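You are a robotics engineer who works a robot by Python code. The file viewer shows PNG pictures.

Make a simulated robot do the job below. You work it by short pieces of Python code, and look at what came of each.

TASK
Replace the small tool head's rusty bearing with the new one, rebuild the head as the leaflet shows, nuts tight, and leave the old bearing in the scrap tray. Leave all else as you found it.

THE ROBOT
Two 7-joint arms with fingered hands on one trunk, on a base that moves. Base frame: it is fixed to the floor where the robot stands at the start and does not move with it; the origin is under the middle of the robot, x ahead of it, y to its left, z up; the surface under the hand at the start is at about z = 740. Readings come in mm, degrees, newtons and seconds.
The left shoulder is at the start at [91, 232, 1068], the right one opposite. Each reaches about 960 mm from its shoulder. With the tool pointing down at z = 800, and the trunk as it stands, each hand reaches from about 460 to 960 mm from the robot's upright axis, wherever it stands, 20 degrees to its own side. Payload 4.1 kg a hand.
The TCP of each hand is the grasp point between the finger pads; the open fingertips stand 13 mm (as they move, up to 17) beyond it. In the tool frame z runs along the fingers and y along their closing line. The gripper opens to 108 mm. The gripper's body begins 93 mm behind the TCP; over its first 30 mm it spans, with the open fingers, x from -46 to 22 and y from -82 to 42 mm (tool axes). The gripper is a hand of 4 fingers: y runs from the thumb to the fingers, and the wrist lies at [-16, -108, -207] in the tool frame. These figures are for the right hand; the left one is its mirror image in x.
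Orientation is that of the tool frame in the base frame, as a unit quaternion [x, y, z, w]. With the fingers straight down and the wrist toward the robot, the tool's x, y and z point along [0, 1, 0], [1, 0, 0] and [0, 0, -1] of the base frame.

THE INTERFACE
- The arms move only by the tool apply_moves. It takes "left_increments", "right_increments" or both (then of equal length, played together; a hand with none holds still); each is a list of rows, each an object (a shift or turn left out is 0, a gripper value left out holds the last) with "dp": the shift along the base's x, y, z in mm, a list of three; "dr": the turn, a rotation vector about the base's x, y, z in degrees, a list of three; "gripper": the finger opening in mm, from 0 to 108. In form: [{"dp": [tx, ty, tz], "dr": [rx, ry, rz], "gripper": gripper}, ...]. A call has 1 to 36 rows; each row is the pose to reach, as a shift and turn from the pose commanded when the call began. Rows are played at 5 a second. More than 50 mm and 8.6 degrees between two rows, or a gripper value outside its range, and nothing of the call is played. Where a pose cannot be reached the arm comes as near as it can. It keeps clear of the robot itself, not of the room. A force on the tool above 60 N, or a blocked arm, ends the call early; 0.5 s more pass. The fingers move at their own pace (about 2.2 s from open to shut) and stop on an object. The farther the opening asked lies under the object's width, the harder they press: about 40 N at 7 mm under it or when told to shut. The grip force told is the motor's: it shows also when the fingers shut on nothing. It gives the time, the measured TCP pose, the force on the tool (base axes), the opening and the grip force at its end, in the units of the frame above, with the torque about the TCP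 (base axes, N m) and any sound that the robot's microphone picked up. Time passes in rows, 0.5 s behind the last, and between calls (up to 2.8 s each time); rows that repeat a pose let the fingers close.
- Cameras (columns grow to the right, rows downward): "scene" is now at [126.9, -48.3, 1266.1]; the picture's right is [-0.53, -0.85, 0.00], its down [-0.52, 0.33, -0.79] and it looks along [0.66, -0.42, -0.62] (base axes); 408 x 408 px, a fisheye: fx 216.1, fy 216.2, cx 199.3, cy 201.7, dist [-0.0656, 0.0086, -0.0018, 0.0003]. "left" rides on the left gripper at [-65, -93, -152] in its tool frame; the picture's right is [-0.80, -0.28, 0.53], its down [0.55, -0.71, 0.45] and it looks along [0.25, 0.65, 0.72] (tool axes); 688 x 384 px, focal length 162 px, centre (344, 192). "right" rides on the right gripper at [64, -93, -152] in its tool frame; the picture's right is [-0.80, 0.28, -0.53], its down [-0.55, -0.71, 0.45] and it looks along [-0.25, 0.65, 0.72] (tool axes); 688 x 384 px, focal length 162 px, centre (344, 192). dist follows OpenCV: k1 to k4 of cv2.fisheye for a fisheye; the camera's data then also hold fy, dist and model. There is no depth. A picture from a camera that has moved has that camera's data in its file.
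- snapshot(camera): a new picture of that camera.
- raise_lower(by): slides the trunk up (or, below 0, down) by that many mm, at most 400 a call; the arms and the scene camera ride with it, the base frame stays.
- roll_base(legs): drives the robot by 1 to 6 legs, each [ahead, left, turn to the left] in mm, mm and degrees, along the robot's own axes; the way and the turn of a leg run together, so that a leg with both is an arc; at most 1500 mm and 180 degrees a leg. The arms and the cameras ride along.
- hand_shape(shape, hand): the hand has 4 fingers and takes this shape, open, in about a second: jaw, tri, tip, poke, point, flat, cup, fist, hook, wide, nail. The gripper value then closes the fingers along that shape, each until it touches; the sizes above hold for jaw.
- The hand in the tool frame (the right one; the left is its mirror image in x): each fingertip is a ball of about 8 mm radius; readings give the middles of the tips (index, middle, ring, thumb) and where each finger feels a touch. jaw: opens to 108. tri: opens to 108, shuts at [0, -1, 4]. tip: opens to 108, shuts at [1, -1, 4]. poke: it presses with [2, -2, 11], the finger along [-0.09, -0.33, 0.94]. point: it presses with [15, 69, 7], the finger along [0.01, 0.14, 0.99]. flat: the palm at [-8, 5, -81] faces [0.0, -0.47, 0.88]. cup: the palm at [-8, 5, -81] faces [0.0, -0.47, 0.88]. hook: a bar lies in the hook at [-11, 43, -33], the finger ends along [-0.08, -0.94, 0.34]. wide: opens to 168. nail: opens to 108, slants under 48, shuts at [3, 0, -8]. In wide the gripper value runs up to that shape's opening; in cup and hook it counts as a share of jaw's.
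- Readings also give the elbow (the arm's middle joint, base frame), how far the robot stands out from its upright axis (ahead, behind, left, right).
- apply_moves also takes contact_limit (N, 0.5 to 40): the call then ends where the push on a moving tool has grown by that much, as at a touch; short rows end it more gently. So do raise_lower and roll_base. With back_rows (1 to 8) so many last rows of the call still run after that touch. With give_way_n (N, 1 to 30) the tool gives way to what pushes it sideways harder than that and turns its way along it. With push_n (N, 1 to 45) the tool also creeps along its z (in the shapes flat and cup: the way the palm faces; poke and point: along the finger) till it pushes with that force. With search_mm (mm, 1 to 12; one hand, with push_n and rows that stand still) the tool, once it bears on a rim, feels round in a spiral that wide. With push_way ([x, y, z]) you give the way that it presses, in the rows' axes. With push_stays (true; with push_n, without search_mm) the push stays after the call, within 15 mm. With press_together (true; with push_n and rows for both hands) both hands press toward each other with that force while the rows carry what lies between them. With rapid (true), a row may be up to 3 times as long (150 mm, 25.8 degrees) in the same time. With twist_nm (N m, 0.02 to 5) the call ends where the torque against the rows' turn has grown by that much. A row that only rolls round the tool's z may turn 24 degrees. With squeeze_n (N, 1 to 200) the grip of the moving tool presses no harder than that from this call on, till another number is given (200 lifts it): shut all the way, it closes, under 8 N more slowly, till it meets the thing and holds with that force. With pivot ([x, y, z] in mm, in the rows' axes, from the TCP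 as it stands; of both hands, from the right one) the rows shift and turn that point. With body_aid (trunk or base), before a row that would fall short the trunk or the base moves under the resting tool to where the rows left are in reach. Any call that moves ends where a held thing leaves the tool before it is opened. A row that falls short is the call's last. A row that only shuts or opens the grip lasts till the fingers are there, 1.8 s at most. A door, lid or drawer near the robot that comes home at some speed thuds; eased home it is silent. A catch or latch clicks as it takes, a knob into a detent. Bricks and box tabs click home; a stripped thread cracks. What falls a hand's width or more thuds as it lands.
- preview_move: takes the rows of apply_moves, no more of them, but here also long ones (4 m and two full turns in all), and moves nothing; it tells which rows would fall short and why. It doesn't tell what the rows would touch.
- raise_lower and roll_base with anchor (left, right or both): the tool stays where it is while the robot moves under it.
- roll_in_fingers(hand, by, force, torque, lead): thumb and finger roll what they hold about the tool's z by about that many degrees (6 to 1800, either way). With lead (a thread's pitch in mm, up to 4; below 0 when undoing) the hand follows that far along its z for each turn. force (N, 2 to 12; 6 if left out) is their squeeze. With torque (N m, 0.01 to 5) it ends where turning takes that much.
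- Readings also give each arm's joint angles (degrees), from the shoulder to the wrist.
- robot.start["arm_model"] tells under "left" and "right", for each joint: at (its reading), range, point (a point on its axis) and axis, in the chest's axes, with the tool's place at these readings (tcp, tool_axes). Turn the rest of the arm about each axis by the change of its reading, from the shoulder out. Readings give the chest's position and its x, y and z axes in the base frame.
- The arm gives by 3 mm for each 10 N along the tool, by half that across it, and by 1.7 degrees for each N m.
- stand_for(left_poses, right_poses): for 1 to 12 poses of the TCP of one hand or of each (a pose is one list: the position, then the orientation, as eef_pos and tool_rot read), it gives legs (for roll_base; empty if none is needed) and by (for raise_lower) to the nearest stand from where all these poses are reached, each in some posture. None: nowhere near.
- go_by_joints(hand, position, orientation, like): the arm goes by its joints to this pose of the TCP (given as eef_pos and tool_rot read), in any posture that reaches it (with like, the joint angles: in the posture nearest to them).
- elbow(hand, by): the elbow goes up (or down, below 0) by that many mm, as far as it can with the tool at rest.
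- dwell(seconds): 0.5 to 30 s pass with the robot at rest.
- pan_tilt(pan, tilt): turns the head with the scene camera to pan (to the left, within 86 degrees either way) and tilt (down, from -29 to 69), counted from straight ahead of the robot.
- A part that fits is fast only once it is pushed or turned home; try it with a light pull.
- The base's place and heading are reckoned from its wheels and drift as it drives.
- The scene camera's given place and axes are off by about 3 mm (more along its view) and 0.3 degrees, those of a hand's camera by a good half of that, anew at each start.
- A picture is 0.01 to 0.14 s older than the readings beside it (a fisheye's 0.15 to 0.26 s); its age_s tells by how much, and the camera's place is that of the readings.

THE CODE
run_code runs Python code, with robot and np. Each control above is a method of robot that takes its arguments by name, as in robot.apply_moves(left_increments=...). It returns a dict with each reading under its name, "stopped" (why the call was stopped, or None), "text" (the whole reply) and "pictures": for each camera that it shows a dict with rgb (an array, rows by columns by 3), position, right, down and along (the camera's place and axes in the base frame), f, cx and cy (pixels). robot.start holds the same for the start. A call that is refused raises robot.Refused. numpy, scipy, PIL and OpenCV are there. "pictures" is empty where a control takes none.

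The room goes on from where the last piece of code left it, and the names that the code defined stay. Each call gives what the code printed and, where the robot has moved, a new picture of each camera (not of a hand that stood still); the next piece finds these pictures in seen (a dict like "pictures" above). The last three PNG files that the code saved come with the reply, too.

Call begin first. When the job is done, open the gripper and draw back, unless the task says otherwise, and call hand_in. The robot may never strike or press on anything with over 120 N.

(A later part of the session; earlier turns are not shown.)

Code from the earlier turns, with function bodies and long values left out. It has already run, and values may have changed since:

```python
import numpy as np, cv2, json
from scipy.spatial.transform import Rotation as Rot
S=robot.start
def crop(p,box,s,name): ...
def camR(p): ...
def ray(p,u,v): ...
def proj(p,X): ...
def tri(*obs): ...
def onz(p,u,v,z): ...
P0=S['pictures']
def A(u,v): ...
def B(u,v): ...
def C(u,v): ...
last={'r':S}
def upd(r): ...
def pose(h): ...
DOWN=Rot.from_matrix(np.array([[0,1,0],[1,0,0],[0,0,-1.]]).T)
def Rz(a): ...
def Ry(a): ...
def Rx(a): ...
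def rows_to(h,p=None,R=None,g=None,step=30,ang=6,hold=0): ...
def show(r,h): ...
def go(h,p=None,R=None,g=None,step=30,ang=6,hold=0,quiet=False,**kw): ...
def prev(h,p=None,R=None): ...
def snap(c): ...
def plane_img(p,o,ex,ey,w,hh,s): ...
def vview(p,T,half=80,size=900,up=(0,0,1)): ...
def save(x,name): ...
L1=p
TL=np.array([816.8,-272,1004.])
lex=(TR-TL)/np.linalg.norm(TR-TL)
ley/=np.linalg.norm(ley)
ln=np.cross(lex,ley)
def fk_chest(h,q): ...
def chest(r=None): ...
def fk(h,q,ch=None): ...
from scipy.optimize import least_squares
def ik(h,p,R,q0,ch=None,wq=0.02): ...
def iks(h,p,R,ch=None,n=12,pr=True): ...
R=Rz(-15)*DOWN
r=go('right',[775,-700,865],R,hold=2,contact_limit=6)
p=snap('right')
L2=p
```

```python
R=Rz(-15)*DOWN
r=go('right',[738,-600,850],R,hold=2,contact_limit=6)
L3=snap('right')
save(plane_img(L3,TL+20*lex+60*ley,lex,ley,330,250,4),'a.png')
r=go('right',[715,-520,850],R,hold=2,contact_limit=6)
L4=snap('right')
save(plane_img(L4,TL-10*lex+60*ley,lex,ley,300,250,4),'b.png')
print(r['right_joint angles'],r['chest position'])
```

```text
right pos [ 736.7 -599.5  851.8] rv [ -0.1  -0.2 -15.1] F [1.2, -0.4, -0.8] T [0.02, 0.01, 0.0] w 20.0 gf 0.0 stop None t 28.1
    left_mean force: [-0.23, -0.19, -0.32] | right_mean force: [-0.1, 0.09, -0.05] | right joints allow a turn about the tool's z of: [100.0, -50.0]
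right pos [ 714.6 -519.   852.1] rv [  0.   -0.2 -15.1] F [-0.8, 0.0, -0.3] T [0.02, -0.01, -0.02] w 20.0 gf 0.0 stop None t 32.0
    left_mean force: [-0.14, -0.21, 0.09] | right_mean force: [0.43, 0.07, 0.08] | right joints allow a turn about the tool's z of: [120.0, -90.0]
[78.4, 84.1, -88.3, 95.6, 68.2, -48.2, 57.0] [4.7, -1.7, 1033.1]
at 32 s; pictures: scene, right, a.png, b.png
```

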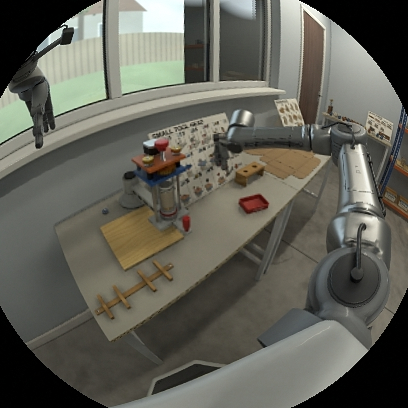

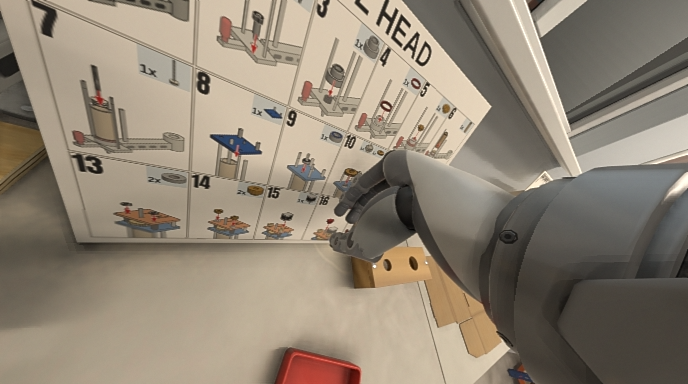

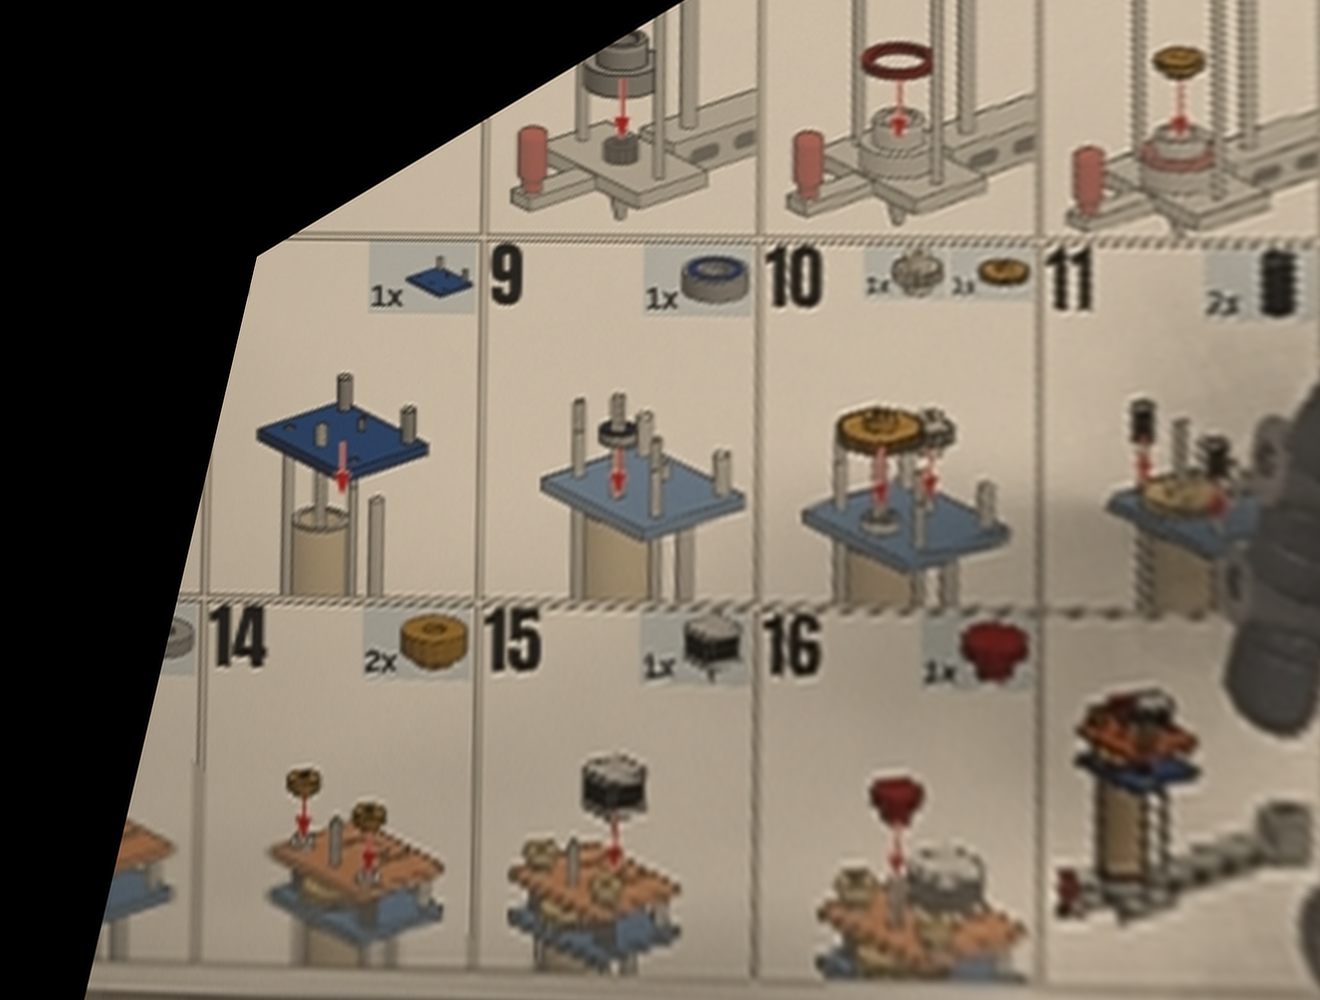

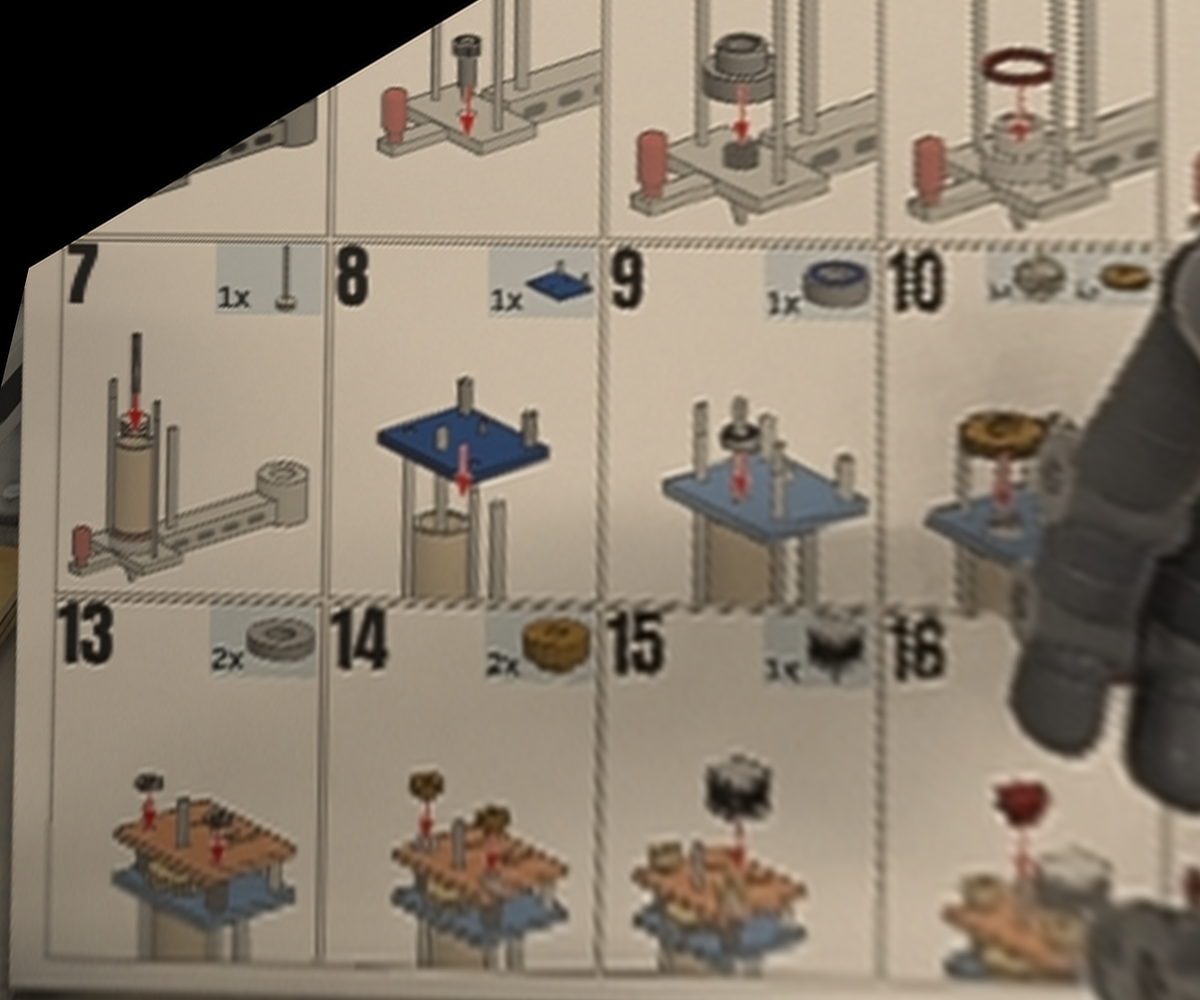

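```python
r=go('right',[600,-520,1000],DOWN)
print('back edge',onz(*A(0,545),740),onz(*A(250,410),740), 'corner',onz(*B(95,92),740),onz(P0['left'],350,215,740))
CAM={'right':(np.array([64,-93,-152.]),),'left':(np.array([-65,-93,-152.]),)}
def camtool(h,p=None,r=None):
    r=r or last['r']; p=p or snap(h); t=np.array(r[h+'_eef_pos']);R=Rot.from_quat(r[h+'_tool_rot']).as_matrix()
    return R.T@(p['position']-t),camR(p)@R
CT={h:camtool(h,P0[h],S) for h in ('left','right')}
print(CT)
def viewpose(h,T,d,L,uv,Rref=DOWN):
    c,M=CT[h]; d=np.asarray(d,float);d=d/np.linalg.norm(d)
    a=M.T@np.array([(uv[0]-344)/162.4,(uv[1]-192)/162.4,1]);a/=np.linalg.norm(a)
    a0=Rref.apply(a); ax=np.cross(a0,d); R=Rot.from_rotvec(ax/np.linalg.norm(ax)*np.arccos(a0@d))*Rref
    return np.asarray(T,float)-L*d-R.apply(c),R
# head frame
HC=np.array([594.,-234,0]);HY=10.5
def handpts(h,p,R,g=20):
    s=1 if h=='right' else -1
    L=[(9,g/2+8,4,9),(-28,g/2+8,0,9),(0,-g/2-8,3,9),(9,g/2+28,-35,13),(-28,g/2+28,-35,13),(0,-g/2-25,-35,15),(5,35,-80,20),(-28,35,-80,20),(-10,-20,-100,45),(-12,-50,-140,48),(-16,-108,-207,50),(64,-93,-160,25)]
    L=np.array(L,float);L[:,0]*=s
    return p+R.apply(L[:,:3]),L[:,3]
def boxd(X,lo,hi): return np.linalg.norm(np.maximum(0,np.maximum(np.array(lo)-X,X-np.array(hi))),axis=-1)
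def clear(h,p,R,g=20):
    X,rad=handpts(h,np.asarray(p,float),R,g); Xh=Rz(-HY).apply(X-HC)
    d={'head':boxd(Xh,[-32,-60,800],[75,60,1030])-rad,'top':boxd(Xh,[-22,-22,1000],[68,22,1058])-rad,'handle':boxd(Xh,[-95,-12,790],[260,12,865])-rad,'table':X[:,2]-755-rad}
    Xl=np.stack([(X-TL)@lex,(X-TL)@ley,(X-TL)@ln],-1); d['leaf']=boxd(Xl,[0,0,0],[425,305,100])-rad
    return {k:round(float(v.min())) for k,v in d.items()}
T=[600,-234,1010]
for d,L,uv in [((1,0.6,-0.35),130,(150,170)),((0.3,1,-0.3),130,(150,170)),((0.2,0.2,-1),130,(150,170)),((1,0.15,-0.25),130,(150,170))]:
    p,R=viewpose('right',T,d,L,uv); print(p,(R*DOWN.inv()).as_rotvec(degrees=True),clear('right',p,R)); o=iks('right',p,R,n=6)
```

```text
right pos [ 601.  -519.9  997.5] rv [0.3 0.3 0.5] F [0.0, 0.0, 0.8] T [0.0, -0.04, -0.01] w 20.0 gf 0.0 stop None t 34.0
    right joints allow a turn about the tool's z of: [170.0, -110.0]
back edge [857.6 161.9 740. ] [ 926.6 -153.9  740. ] corner [865.1 191.6 740. ] [861. 183. 740.]
{'left': (array([ -66.6,  -91.9, -153.5]), array([[-0.8, -0.3,  0.5],
       [ 0.5, -0.7,  0.4],
       [ 0.2,  0.6,  0.7]])), 'right': (array([  64.6,  -92.3, -152.1]), array([[-0.8,  0.3, -0.5],
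       [-0.5, -0.7,  0.4],
       [-0.2,  0.7,  0.7]]))}
[ 647.7 -366.8  962.4] [ 16.8 -38.6 -18. ] {'head': 41, 'top': 72, 'handle': 137, 'table': 186, 'leaf': 124}
[  28.8   81.2  -11.3  121.8 -146.1   58.2  -99.1] margin 18 elbow [ 192.3 -605.2 1006.1]
[ 39.5  90.5 -49.8 130.2   5.  -54.9 116.5] margin 14 elbow [ 185.6 -608.1 1058.4]
[ 21.3  56.9 -10.3 130.9  13.9 -70.6  74.2] margin 13 elbow [ 216.3 -547.1  851. ]
[ 683.  -303.2  907.6] [38.8 -9.7  6.4] {'head': 11, 'top': 75, 'handle': 68, 'table': 130, 'leaf': 44}
[ 31.6  61.8 -12.7 110.2  75.9 -54.9  43.6] margin 34 elbow [ 254.3 -555.5  904. ]
[  92.9   86.4 -115.7  105.8   27.7    7.   113.8] margin 31 elbow [ 256.  -566.5 1152.7]
[110.9   7.9 126.7  90.2 -50.8 -97.5 -67. ] margin 18 elbow [ 455.2 -160.4 1163.8]
[  34.5   63.4  -15.2   86.7  -85.7   52.3 -163.5] margin 8 elbow [ 262.  -557.6  920.1]
[112.5   7.6 140.5 109.  127.6  97.6  90.8] margin 6 elbow [ 452.6 -151.7 1166.4]
[ 649.7 -374.3 1004.9] [-18.8   5.4  -2.7] {'head': 52, 'top': 60, 'handle': 178, 'table': 233, 'leaf': 125}
[ 97.   79.4 -82.6 113.5  72.5 -83.4  52.6] margin 31 elbow [ 297.  -533.1 1180.3]
[ 107.7   77.9  -92.6   90.3  -99.    76.8 -148.3] margin 24 elbow [ 297.  -516.5 1215.4]
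[131.   -7.6 128.1 113.5  95.5  53.   93.2] margin 15 elbow [ 370.7  -32.  1237.4]
[ 93.7 -12.8  70.5  91.  -67.6 -92.8 -55.3] margin 10 elbow [ 437.9  -64.3 1037.3]
[ 92.3 -14.2  77.  113.  113.3  94.3 103.2] margin 9 elbow [ 435.2  -60.9 1023.5]
[ 605.8 -382.2  996.4] [ -0.1 -50.2 -30.3] {'head': 39, 'top': 72, 'handle': 151, 'table': 217, 'leaf': 182}
[ 29.4  13.7   3.4 134.9 -23.  -85.3  29.8] margin 9 elbow [ 296.7 -311.9  726.1]
[ 28.   63.3 -26.6 137.5  -9.8 -92.7  85. ] margin 6 elbow [ 235.6 -560.8  894.3]
at 34 s; pictures: scene, right
```

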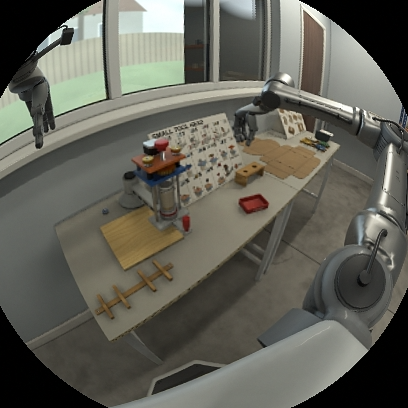

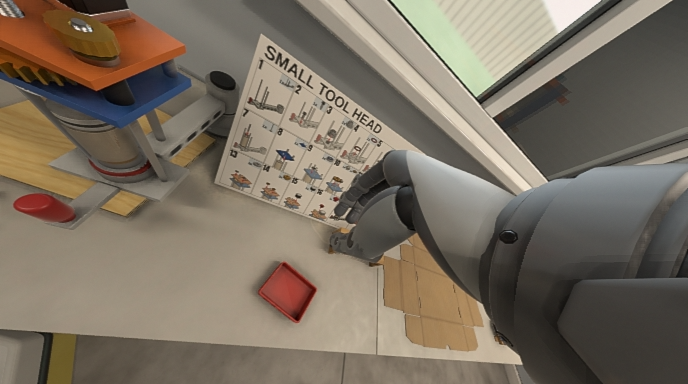

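```python
V={}
def pathclear(h,p,R,g=20):
    p0,R0=pose(h); dr=(R*R0.inv()).as_rotvec(); m={}
    for s in np.linspace(0,1,12):
        for k,v in clear(h,p0+(np.asarray(p)-p0)*s,Rot.from_rotvec(dr*s)*R0,g).items(): m[k]=min(m.get(k,1e9),v)
    return m
def look(h,T,d,L,uv,name,half=80,Rref=DOWN,mc=25,up=(0,0,1),fn=None):
    p,R=viewpose(h,T,d,L,uv,Rref); c=pathclear(h,p,R,last['r'][h+'_gripper_width'])
    if min(c.values())<mc: print('NOT CLEAR',c); return
    r=go(h,p,R,hold=2); V[name]=snap(h); V[name+'v']=vview(V[name],T,half,1000,up)
    if fn: save(V[name+'v'],fn)
    print(r[h+'_joint angles'])
T=[606,-232,1015]
look('right',T,(0.05,0.15,-1),150,(150,170),'top1',up=(1,0.18,0),fn='a.png')
look('right',T,(0.7,0.7,-0.75),150,(150,170),'s1',fn='b.png')
look('right',[606,-232,1005],(0.6,1,-0.3),150,(130,130),'s2',fn='c.png')
```

```text
right pos [ 659.9 -373.5 1027.6] rv [-22.4  12.9   0.5] F [0.1, -0.3, 0.1] T [0.01, 0.0, 0.0] w 20.0 gf 0.0 stop None t 36.6
    left_mean force: [-0.05, 0.06, 0.08] | right_mean force: [0.15, 0.15, -0.22] | right joints allow a turn about the tool's z of: [130.0, -100.0]
[102.4, 74.3, -84.2, 104.4, 80.2, -89.7, 42.5]
right pos [ 649.5 -372.9  979.4] rv [  9.8 -18.3  -7.8] F [0.1, -0.3, -1.0] T [-0.01, 0.0, 0.02] w 20.0 gf 0.1 stop None t 38.8
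    left_mean force: [0.02, 0.08, 0.04] | right_mean force: [0.05, 0.14, 0.29] | right joints allow a turn about the tool's z of: [110.0, -30.0]
[79.1, 96.7, -78.5, 126.6, 48.2, -47.0, 83.8]
right pos [ 666.4 -353.8  910. ] rv [ 27.8 -17.2  -2.1] F [0.0, -0.3, 0.5] T [-0.03, 0.0, 0.0] w 20.0 gf 0.1 stop None t 40.3
    left_mean force: [0.13, -0.11, 0.05] | right_mean force: [0.54, -0.07, 0.01] | right joints allow a turn about the tool's z of: [130.0, -350.0]
[66.0, 94.3, -79.8, 118.4, 37.9, -19.1, 94.9]
at 40 s; pictures: scene, right, a.png, b.png, c.png
```

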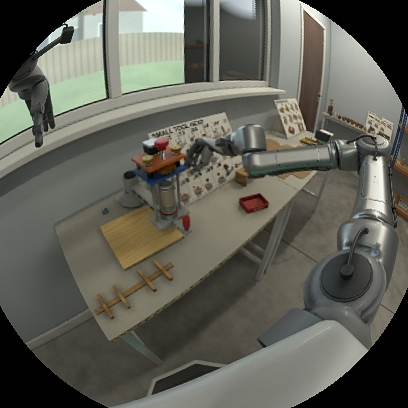

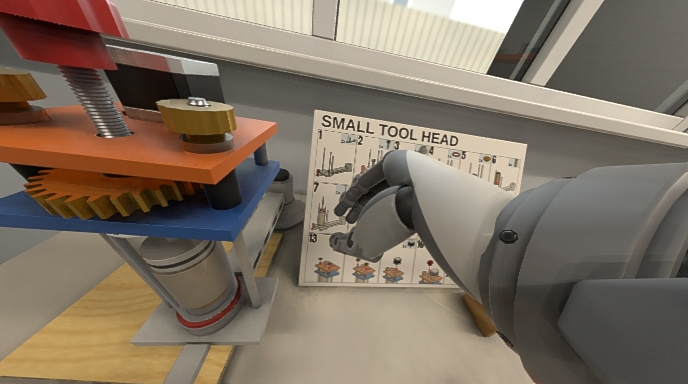

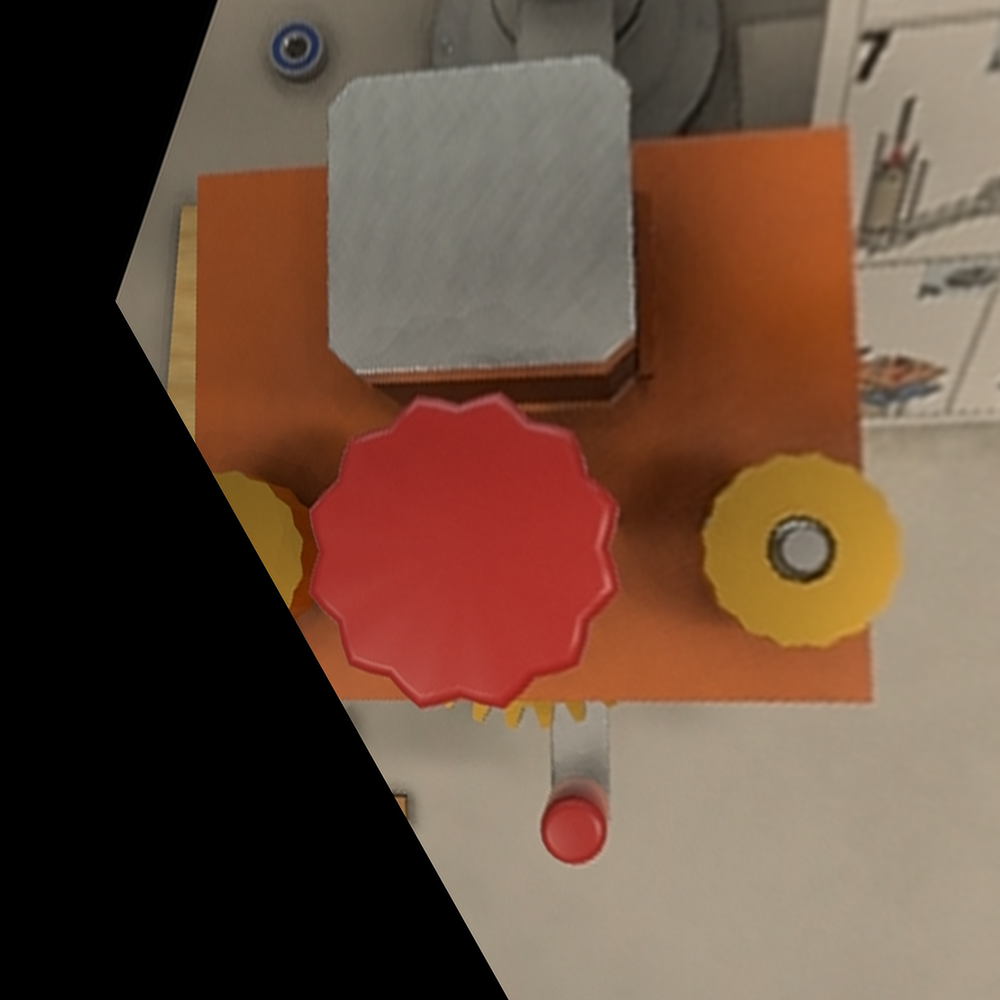

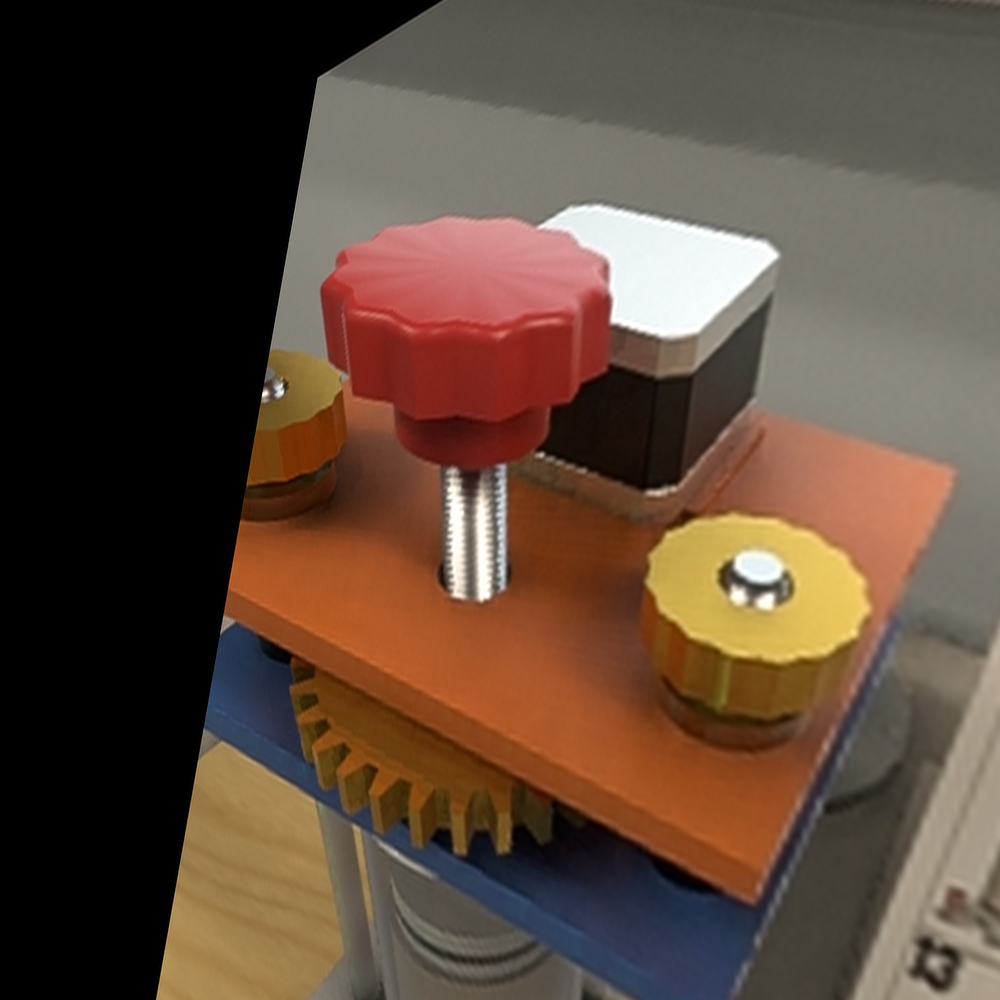

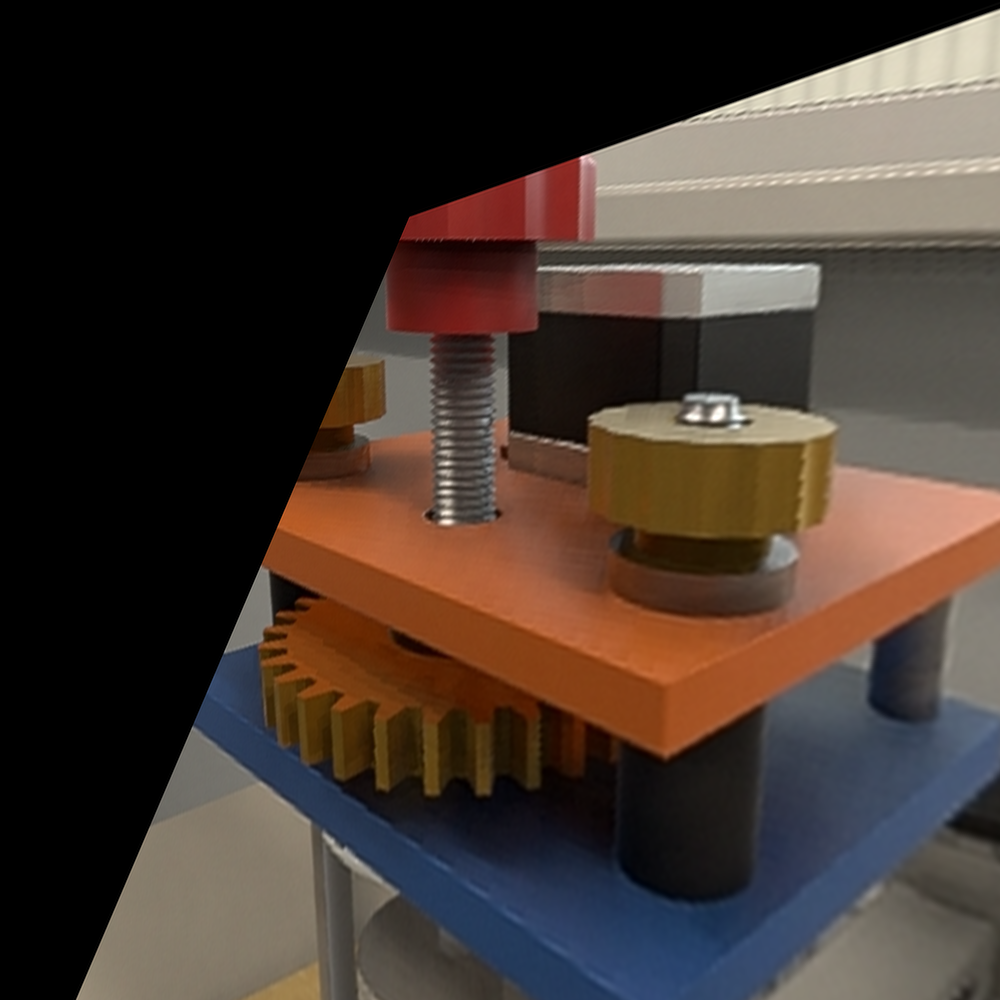

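```python
a,b,c=V['top1v'],V['s1v'],V['s2v']
print('studR',tri((a,803,549),(b,758,567),(c,711,397)))
FR=tri((a,873,701),(b,757,876),(c,669,684));print('FR',FR)
print('FRbottom',tri((b,752,905),(c,667,757)))
BR=tri((a,848,127),(b,957,471));print('BR',BR)
zo=FR[0][2]
print('BL',onz(a,198,177,zo))
print('knob',tri((a,465,551),(b,467,271)))
print('shaft hole',tri((b,475,580),(c,464,516)))
print('motor FRa',tri((a,615,366),(b,697,335),(c,702,273)))
print('motor BRa',tri((a,628,82),(b,779,254),(c,820,266)))
print('blue FR',tri((c,700,1003),(b,717,1020)))
def HF(X): return Rz(-HY).apply(np.asarray(X)-HC)
```

```text
studR (array([ 606.2, -277.2, 1027.4]), [0.6, 0.6, 0.6])
FR (array([ 585.2, -295.3, 1004. ]), [0.4, 0.6, 0.6])
FRbottom (array([ 587. , -294.5,  995.3]), [0.1, 0.1])
BR (array([ 677.1, -277.4, 1007.3]), [0.3, 0.3])
BL [ 656.6 -163.7 1004. ]
knob (array([ 597. , -235.4, 1057.5]), [0.3, 0.3])
shaft hole (array([ 598.4, -233.8, 1003.9]), [0.0, 0.0])
motor FRa (array([ 627.1, -249.8, 1041.3]), [3.4, 1.8, 2.4])
motor BRa (array([ 662.8, -243.1, 1041.8]), [0.5, 0.9, 0.7])
blue FR (array([ 589.2, -295.5,  965.3]), [2.5, 2.5])
at 40 s; pictures: none, as the robot has not moved
```

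```python
r=go('right',[600,-440,1000],DOWN)
def grip(h,g,n=3,quiet=True,**kw):
    r=upd(robot.apply_moves(**{h+'_increments':[{'gripper':float(g)}]*n},**kw))
    if not quiet: show(r,h)
    return r
def shape(h,s):
    return upd(robot.hand_shape(shape=s,hand=h))
ims=[]
for s in ('tri','tip','nail'):
    r=shape('right',s); print(s,r['right_gripper_width'],r['right_fingertips'])
    for g in (60,40,26,14):
        r=grip('right',g); print('  ',g,r['right_gripper_width'],r['right_fingertips'])
        if g==26: ims.append(cv2.resize(snap('right')['rgb'][130:310,290:450],None,fx=3,fy=3,interpolation=cv2.INTER_CUBIC))
save(np.hstack(ims),'a.png')
```

```text
right pos [ 598.6 -440.7 1001.8] rv [ 0.2 -0.2  0.6] F [-0.3, 0.0, 0.3] T [-0.02, 0.0, 0.01] w 20.0 gf 0.0 stop None t 42.0
    right joints allow a turn about the tool's z of: [160.0, -190.0]
tri 102.2 [[10.1, 61.5, 3.3], [-9.2, 59.7, 3.6], [-27.4, -7.3, -55.2], [-7.0, -60.5, 1.5]]
   60 57.8 [[9.7, 36.8, 4.2], [-10.4, 38.4, 4.0], [-26.9, -7.8, -60.6], [-3.9, -37.0, 3.3]]
   40 37.5 [[8.7, 27.9, 4.6], [-10.7, 27.6, 4.6], [-27.0, -7.6, -58.7], [-1.9, -27.4, 2.8]]
   26 24.5 [[9.0, 20.4, 5.1], [-10.4, 20.8, 3.4], [-27.3, -6.3, -59.8], [-0.4, -20.6, 3.2]]
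   14 11.6 [[9.0, 14.5, 4.2], [-10.8, 14.3, 3.2], [-27.3, -6.3, -59.8], [-0.9, -15.0, 3.0]]
tip 101.4 [[1.4, 60.6, 3.2], [-9.8, -5.0, -47.2], [-27.3, -6.3, -59.8], [-7.2, -59.5, 2.2]]
   60 60.0 [[0.2, 36.7, 5.5], [-9.9, -4.4, -51.0], [-26.2, -7.6, -59.5], [-3.2, -37.2, 2.8]]
   40 40.2 [[0.2, 28.4, 3.8], [-8.7, -3.6, -51.1], [-27.3, -7.5, -59.5], [-2.2, -28.2, 3.7]]
   26 22.9 [[1.2, 19.2, 4.5], [-8.7, -3.6, -51.1], [-27.1, -8.0, -59.7], [-1.1, -19.7, 3.0]]
   14 13.5 [[1.2, 13.9, 3.6], [-8.7, -3.6, -51.1], [-27.1, -8.0, -59.7], [0.1, -16.0, 3.1]]
nail 100.8 [[0.2, 60.2, 3.5], [-8.7, -3.6, -51.1], [-27.1, -8.0, -59.7], [-7.2, -59.9, 2.2]]
   60 59.5 [[-0.6, 35.8, -1.8], [-8.7, -3.6, -51.1], [-27.1, -8.0, -59.7], [-2.9, -36.0, -3.5]]
   40 40.0 [[0.7, 26.9, -7.8], [-8.7, -3.6, -51.1], [-27.2, -8.7, -59.0], [-0.9, -29.3, -9.2]]
   26 25.0 [[2.0, 20.9, -6.6], [-8.7, -3.6, -51.1], [-27.2, -8.7, -59.0], [0.0, -21.2, -9.3]]
   14 14.7 [[1.6, 14.8, -7.5], [-8.7, -3.6, -51.1], [-27.2, -8.7, -59.0], [1.1, -15.7, -9.5]]
at 63 s; pictures: scene, right, a.png
```

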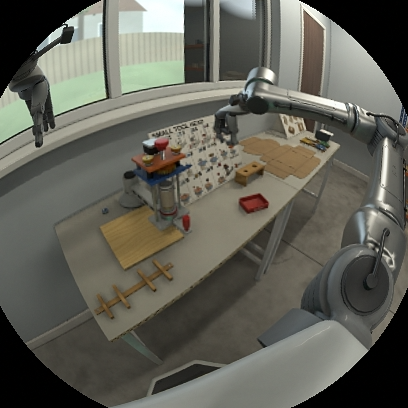

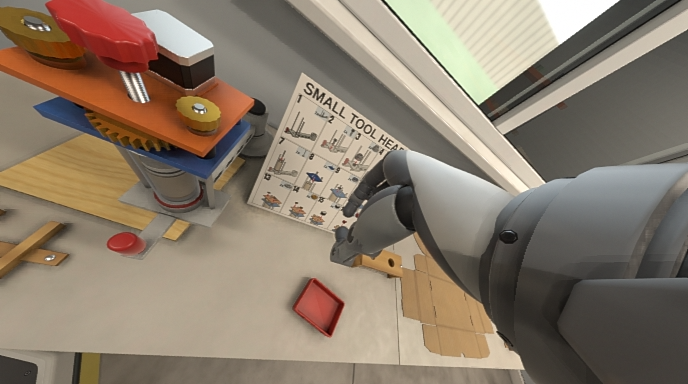

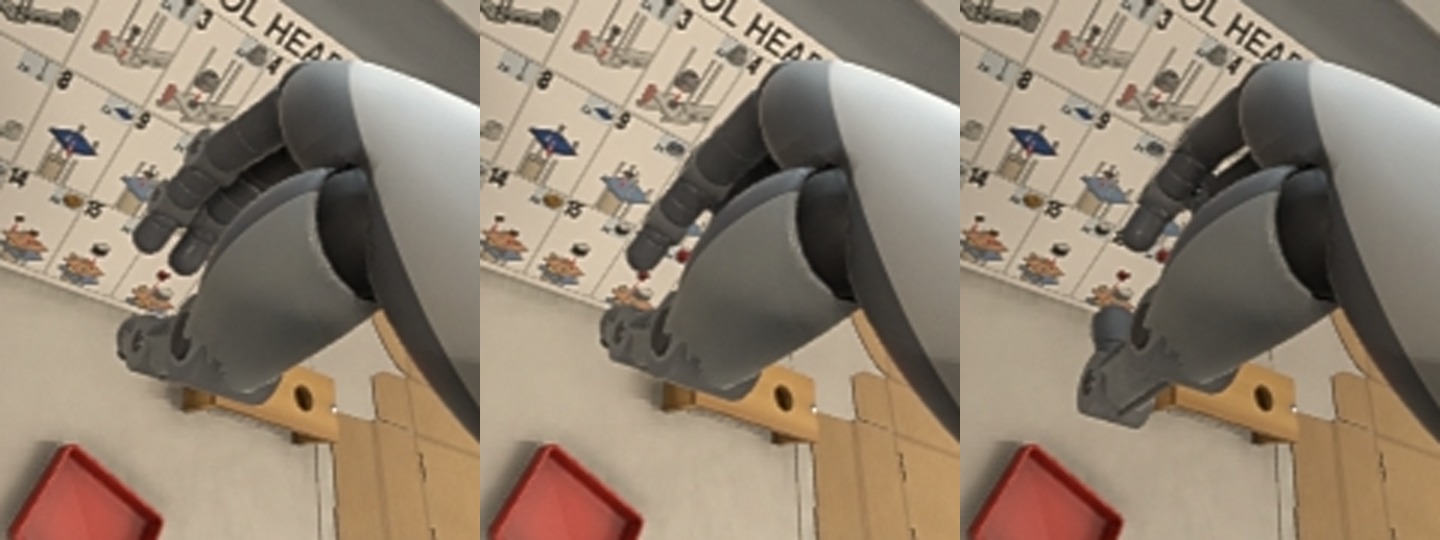

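```python
r=shape('right','tip'); r=grip('right',20)
CALR=[L1,L2,L3,L4,V['s1'],V['s2'],V['top1']]
for p,R in [([660,-470,930],Rz(35)*DOWN),([640,-470,930],Rz(65)*Ry(-15)*DOWN),([660,-520,950],Rz(20)*Ry(-35)*DOWN),([660,-560,930],Rz(-35)*Ry(-20)*DOWN),([640,-520,900],Rx(25)*DOWN),([660,-560,930],Rx(-20)*Ry(-15)*DOWN)]:
    c=pathclear('right',p,R)
    if min(c.values())<25: print('skip',c); continue
    r=go('right',p,R,hold=3); CALR.append(snap('right'))
print(r['right_joint angles'])
```

```text
right pos [ 660.9 -469.   929.1] rv [ 0.2  0.1 34.7] F [-0.2, 0.2, 0.5] T [-0.01, 0.03, 0.0] w 18.9 gf 0.0 stop None t 68.7
    left_mean force: [0.17, 0.13, -0.07] | right_mean force: [0.08, -0.23, -0.11] | right joints allow a turn about the tool's z of: [210.0, -80.0]
right pos [ 637.3 -470.9  932.4] rv [  8.2 -13.7  64.6] F [0.1, 1.7, 0.9] T [0.02, -0.02, -0.02] w 18.9 gf 0.0 stop None t 70.5
    left_mean force: [-0.29, -0.6, -0.48] | right_mean force: [-0.42, -0.01, -0.11] | right joints allow a turn about the tool's z of: [250.0, -60.0]
right pos [ 660.1 -519.8  947.8] rv [  6.2 -34.5  19.5] F [-0.6, -0.1, 0.3] T [0.0, -0.03, -0.01] w 18.9 gf 0.0 stop None t 73.0
    left_mean force: [0.14, -0.04, 0.39] | right_mean force: [0.05, -0.26, 0.11] | right joints allow a turn about the tool's z of: [0.0, -170.0]
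right pos [ 660.2 -561.5  930.3] rv [ -6.1 -19.2 -34.7] F [-0.1, 0.4, -0.5] T [-0.01, -0.01, -0.01] w 18.9 gf 0.1 stop None t 77.4
    left_mean force: [0.06, -0.29, 0.37] | right_mean force: [0.04, -0.18, 0.15] | right joints allow a turn about the tool's z of: [100.0, -230.0]
right pos [ 640.3 -518.7  902.9] rv [24.9 -0.2 -0.1] F [0.2, -1.0, 0.9] T [-0.03, 0.03, -0.02] w 18.9 gf 0.1 stop None t 79.9
    left_mean force: [-0.01, 0.03, -0.5] | right_mean force: [-0.1, 0.04, 0.18] | right joints allow a turn about the tool's z of: [150.0, -80.0]
right pos [ 660.4 -561.1  926.5] rv [-19.4 -14.7   2.8] F [-0.7, 0.0, 0.8] T [-0.02, 0.02, 0.02] w 18.9 gf 0.0 stop None t 82.2
    left_mean force: [-0.23, 0.03, -0.03] | right_mean force: [-0.41, 0.16, -0.1] | right joints allow a turn about the tool's z of: [80.0, -200.0]
[26.5, 82.4, -17.3, 110.0, 46.9, -61.6, 27.9]
at 82 s; pictures: scene, right
```

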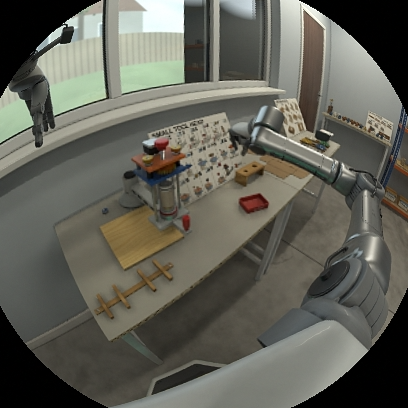

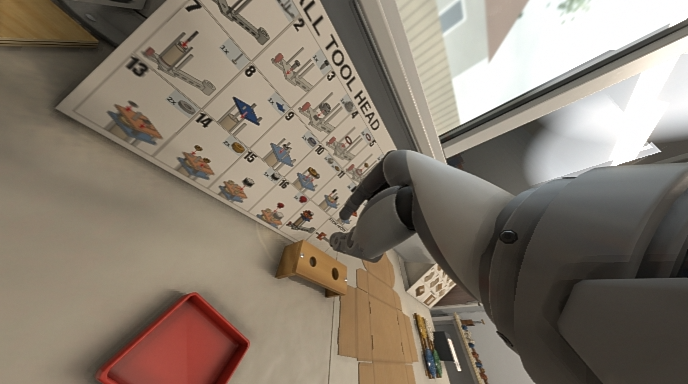

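```python
def handmask(h):
    m=np.ones((384,688),np.uint8)
    poly=np.array([[318,225],[335,190],[380,140],[420,140],[530,175],[688,150],[688,384],[480,384],[470,290],[410,250],[375,275],[325,275]],np.int32)
    if h=='left': poly[:,0]=688-poly[:,0]
    cv2.fillPoly(m,[poly],0); m[:3]=0;m[-3:]=0;m[:,:3]=0;m[:,-3:]=0
    return m
def planefeat(pics,h,o,ex,ey,w,hh,s=2.0):
    sift=cv2.SIFT_create(contrastThreshold=0.02); F=[]; mk=handmask(h)
    for p in pics:
        im=cv2.cvtColor(plane_img(p,o,ex,ey,w,hh,s),cv2.COLOR_RGB2GRAY)
        m=plane_img({**p,'rgb':mk*255},o,ex,ey,w,hh,s); m=cv2.erode((m>200).astype(np.uint8),np.ones((15,15),np.uint8))
        F.append((im,m))
    return F
F=planefeat(CALR,'right',TL,lex,ley,424,300)
# template tracks
def tracks(F,pics,o,ex,ey,s=2.0,win=16,srch=16,stepp=26,thr=0.85):
    H,W=F[0][0].shape; tr=[]
    G=[cv2.GaussianBlur(f[0],(0,0),1.6).astype(np.float32) for f in F]
    for y in range(win+srch,H-win-srch,stepp):
        for x in range(win+srch,W-win-srch,stepp):
            X=o+ex*x/s+ey*y/s
            vis=[i for i,f in enumerate(F) if f[1][y-win-4:y+win+5,x-win-4:x+win+5].all()]
            if len(vis)<3: continue
            ref=min(vis,key=lambda i:(X-pics[i]['position'])@pics[i]['along'])
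            t=G[ref][y-win:y+win+1,x-win:x+win+1]
            gx,gy=np.gradient(t); ev=np.linalg.eigvalsh([[np.mean(gx*gx),np.mean(gx*gy)],[np.mean(gx*gy),np.mean(gy*gy)]])
            if ev[0]<MINEV or ev[0]<0.15*ev[1]: continue
            ob=[]
            for i in vis:
                c=cv2.matchTemplate(G[i][y-win-srch:y+win+srch+1,x-win-srch:x+win+srch+1],t,cv2.TM_CCOEFF_NORMED)
                j,k=np.unravel_index(c.argmax(),c.shape)
                if c[j,k]<thr or j in(0,2*srch) or k in(0,2*srch): continue
                dy=0.5*(c[j-1,k]-c[j+1,k])/(c[j-1,k]-2*c[j,k]+c[j+1,k]); dx=0.5*(c[j,k-1]-c[j,k+1])/(c[j,k-1]-2*c[j,k]+c[j,k+1])
                ob.append((i,proj(pics[i],o+ex*(x+k-srch+dx)/s+ey*(y+j-srch+dy)/s)))
            if len(ob)>=3: tr.append((X,ob))
    return tr
MINEV=4
TRK=tracks(F,CALR,TL,lex,ley)
print(len(TRK),np.bincount([i for X,ob in TRK for i,_ in ob]))
def corr(p,d):
    M=camR(p); M2=Rot.from_rotvec(np.radians(d[3:6])).as_matrix()@M
    q=dict(p); q.update(position=p['position']+M.T@d[:3],right=M2[0],down=M2[1],along=M2[2])
    if len(d)>6: q['cx']=p['cx']+d[6]; q['cy']=p['cy']+d[7]; q['f']=p['f']+d[8]
    return q
def calib(TRK,pics,extra=False):
    n=len(pics); I=np.array([i for X,ob in TRK for i,_ in ob]); J=np.array([j for j,(X,ob) in enumerate(TRK) for _ in ob]); U=np.array([u for X,ob in TRK for _,u in ob])
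    def res(x):
        d=x[:9] if extra else np.r_[x[:6],-0.5,-0.5,0]; ps=[corr(corr(p,x[9+6*i:15+6*i]),d) for i,p in enumerate(pics)]
        O=np.array([p['position'] for p in ps])[I]; M=np.array([camR(p) for p in ps])[I]; f=ps[0]['f'];c=np.array([ps[0]['cx'],ps[0]['cy']])
        dd=np.einsum('nji,nj->ni',M,np.c_[(U-c)/f,np.ones(len(U))]); dd/=np.linalg.norm(dd,axis=1)[:,None]
        Pm=np.eye(3)-dd[:,:,None]*dd[:,None,:]; AA=np.zeros((len(TRK),3,3));bb=np.zeros((len(TRK),3))
        np.add.at(AA,J,Pm);np.add.at(bb,J,np.einsum('nij,nj->ni',Pm,O)); X=np.linalg.solve(AA,bb[...,None])[...,0]
        cc=np.einsum('nij,nj->ni',M,X[J]-O); e=(c+f*cc[:,:2]/cc[:,2:]-U)
        res.X=X;res.e=e
        e=e/np.sqrt(1+(e/0.6)**2)
        return np.r_[e.ravel()/0.4,x[:3]/2,x[3:6]/0.25,(x[6:9]-[-0.5,-0.5,0])/0.5,(x[9:].reshape(n,6)/[.4,.4,.4,.1,.1,.1]).ravel()]
    s=least_squares(res,np.zeros(9+6*n),x_scale=0.5); res(s.x); cov=np.linalg.inv(s.jac.T@s.jac)
    with np.printoptions(precision=2):
        print('d',s.x[:9],'sd',np.sqrt(np.diag(cov))[:9],'med err',np.median(np.abs(res.e))); print(s.x[9:].reshape(n,6))
    return s.x,res.X
xr,Xr=calib(TRK,CALR,True)
xr2,Xr2=calib(TRK,CALR,False)
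```

```text
283 [191  66 152 195  78  37 112  88  34 165 195 225 203]
d [-1.32 -0.52 -2.38  0.01  0.14 -0.11 -0.44 -0.62  0.11] sd [0.51 0.5  0.55 0.08 0.07 0.08 0.17 0.17 0.19] med err 0.03546372244461793
[[ 0.36  0.28 -0.24 -0.03 -0.06  0.03]
 [ 0.99 -0.9  -0.74 -0.12 -0.01 -0.14]
 [-1.4   0.39  0.2   0.04  0.06  0.04]
 [ 0.69 -0.08  0.19 -0.02 -0.13  0.05]
 [ 0.15  0.25  0.05  0.1  -0.05 -0.02]
 [-0.28 -0.11 -0.02 -0.04  0.03 -0.01]
 [ 0.47 -0.17 -0.15 -0.03 -0.1   0.01]
 [-0.46  0.38  0.24  0.1   0.13  0.08]
 [-0.07  0.05  0.11 -0.02  0.   -0.06]
 [-0.13 -0.12  0.02 -0.02 -0.01 -0.05]
 [-0.03  0.37  0.51  0.18  0.01  0.08]
 [ 0.04 -0.3   0.26 -0.05  0.04 -0.08]
 [-0.38 -0.04 -0.54 -0.07  0.11  0.05]]
d [-1.39 -0.36 -2.24  0.03  0.16 -0.12 -0.5  -0.5  -0.  ] sd [0.41 0.46 0.46 0.07 0.06 0.08 0.5  0.5  0.5 ] med err 0.03570148948580254
[[ 0.36  0.3  -0.23 -0.04 -0.06  0.04]
 [ 1.04 -0.94 -0.73 -0.13 -0.02 -0.14]
 [-1.39  0.37  0.2   0.03  0.06  0.04]
 [ 0.67 -0.11  0.16 -0.03 -0.13  0.05]
 [ 0.14  0.28  0.1   0.1  -0.05 -0.03]
 [-0.28 -0.1  -0.02 -0.04  0.02 -0.01]
 [ 0.47 -0.16 -0.14 -0.04 -0.09  0.  ]
 [-0.47  0.39  0.25  0.09  0.14  0.08]
 [-0.07  0.03  0.11 -0.02  0.01 -0.05]
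 [-0.15 -0.11  0.06 -0.01 -0.01 -0.06]
 [-0.01  0.36  0.49  0.19  0.01  0.09]
 [ 0.02 -0.3   0.22 -0.04  0.03 -0.07]
 [-0.39 -0.01 -0.59 -0.06  0.13  0.04]]
at 82 s; pictures: none, as the robot has not moved
```

```python
DC={'right':np.r_[xr2[:6],-.5,-.5,0],'left':np.array([0,0,0,0,0,0,-.5,-.5,0.])}
def csnap(h): return corr(snap(h),DC[h])
r=go('right',[600,-460,1080],DOWN)
CALL=[]
for p,R in [([600,40,1000],DOWN),([640,20,860],DOWN),([650,30,830],Ry(20)*DOWN),([620,10,850],Rz(-35)*DOWN),([600,0,850],Rz(35)*Ry(10)*DOWN),([620,40,850],Rx(25)*DOWN),([600,-20,860],Rx(-20)*Ry(10)*DOWN),([600,0,860],Ry(-20)*DOWN)]:
    c=pathclear('left',p,R)
    if min(c.values())<25: print('skip',c); continue
    pv=robot.preview_move(left_increments=rows_to('left',p,R))
    if 'every row is in reach' not in pv['text']: print(p,pv['text']); continue
    r=go('left',p,R,g=20,hold=3); CALL.append(snap('left')); print(r['left_joint angles'])
save(np.vstack([np.hstack([cv2.resize(q['rgb'],None,fx=.7,fy=.7) for q in CALL[i:i+2]]) for i in range(0,len(CALL)//2*2,2)]),'a.png')
```

```text
right pos [ 599.6 -458.3 1081.4] rv [-0.4 -0.1 -0.3] F [-0.4, 0.2, 0.7] T [0.03, 0.0, 0.05] w 18.9 gf 0.1 stop None t 84.1
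    right joints allow a turn about the tool's z of: [150.0, -100.0]
left pos [ 600.5   41.7 1001.9] rv [ 0.2  0.1 -0.2] F [-0.2, 0.2, -0.7] T [-0.01, 0.0, 0.02] w 20.5 gf 0.0 stop None t 87.0
    left_mean force: [0.04, 0.07, 0.1] | right_mean force: [-0.07, 0.0, -0.1] | left joints allow a turn about the tool's z of: [230.0, -130.0]
[95.3, 49.7, -66.6, 122.4, 70.3, -94.0, 91.7]
left pos [636.1  18.7 861.4] rv [-0.5  0.   0. ] F [-0.6, -0.3, 1.1] T [0.02, -0.01, -0.02] w 20.5 gf 0.0 stop None t 88.7
    left_mean force: [0.44, -0.19, -0.16] | right_mean force: [-0.4, 0.06, 0.07] | left joints allow a turn about the tool's z of: [240.0, -130.0]
[83.4, 42.3, -77.2, 117.3, 51.5, -85.9, 94.9]
left pos [651.4  31.9 828.5] rv [-0.1 20.   0.3] F [1.3, -0.2, 0.3] T [-0.01, -0.04, -0.03] w 20.8 gf 0.0 stop None t 90.2
    left_mean force: [0.17, 0.41, 0.16] | right_mean force: [-0.22, 0.11, -0.36] | left joints allow a turn about the tool's z of: [130.0, -100.0]
[83.1, 39.0, -73.9, 101.0, 72.6, -84.3, 79.7]
left pos [622.    9.6 850.4] rv [  0.2  -0.1 -35. ] F [0.0, -0.3, 0.1] T [-0.01, -0.03, 0.0] w 20.8 gf 0.1 stop None t 92.3
    left_mean force: [-0.21, -0.46, 0.43] | right_mean force: [0.15, -0.09, -0.3] | left joints allow a turn about the tool's z of: [210.0, -120.0]
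[77.4, 47.2, -73.4, 118.8, 54.6, -65.6, 59.4]
left pos [597.6  -1.2 849.7] rv [-3.2  9.8 35. ] F [-0.7, 0.2, 0.5] T [0.0, -0.02, 0.0] w 20.8 gf 0.1 stop None t 95.4
    left_mean force: [-0.25, 0.03, -0.08] | right_mean force: [-0.11, 0.15, 0.11] | left joints allow a turn about the tool's z of: [270.0, -90.0]
[89.6, 34.5, -79.4, 112.6, 71.3, -100.1, 130.2]
left pos [620.5  41.6 850.2] rv [25.3  0.   0. ] F [-0.2, -0.1, -0.7] T [-0.02, 0.03, -0.03] w 20.8 gf 0.0 stop None t 97.7
    left_mean force: [-0.16, -0.08, 0.27] | right_mean force: [-0.15, 0.21, -0.16] | left joints allow a turn about the tool's z of: [190.0, -110.0]
[96.4, 34.5, -93.1, 114.4, 58.8, -97.6, 92.9]
left pos [600.7 -20.9 859.6] rv [-20.1   9.6  -1.7] F [0.2, 0.4, 0.5] T [0.01, 0.02, 0.01] w 20.8 gf 0.1 stop None t 100.3
    left_mean force: [0.11, -0.31, 0.23] | right_mean force: [-0.11, 0.25, -0.11] | left joints allow a turn about the tool's z of: [50.0, -130.0]
[81.3, 47.1, -76.1, 120.8, 58.5, -67.5, 102.0]
left pos [599.6   0.1 860.2] rv [  0.1 -19.8  -0.1] F [-0.5, 0.3, 0.6] T [0.03, -0.01, 0.0] w 20.8 gf 0.1 stop None t 102.2
    left_mean force: [0.06, 0.31, 0.11] | right_mean force: [-0.09, 0.04, -0.02] | left joints allow a turn about the tool's z of: [100.0, -60.0]
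[85.5, 39.8, -91.2, 129.2, 26.4, -95.0, 113.0]
at 102 s; pictures: scene, right, left, a.png
```

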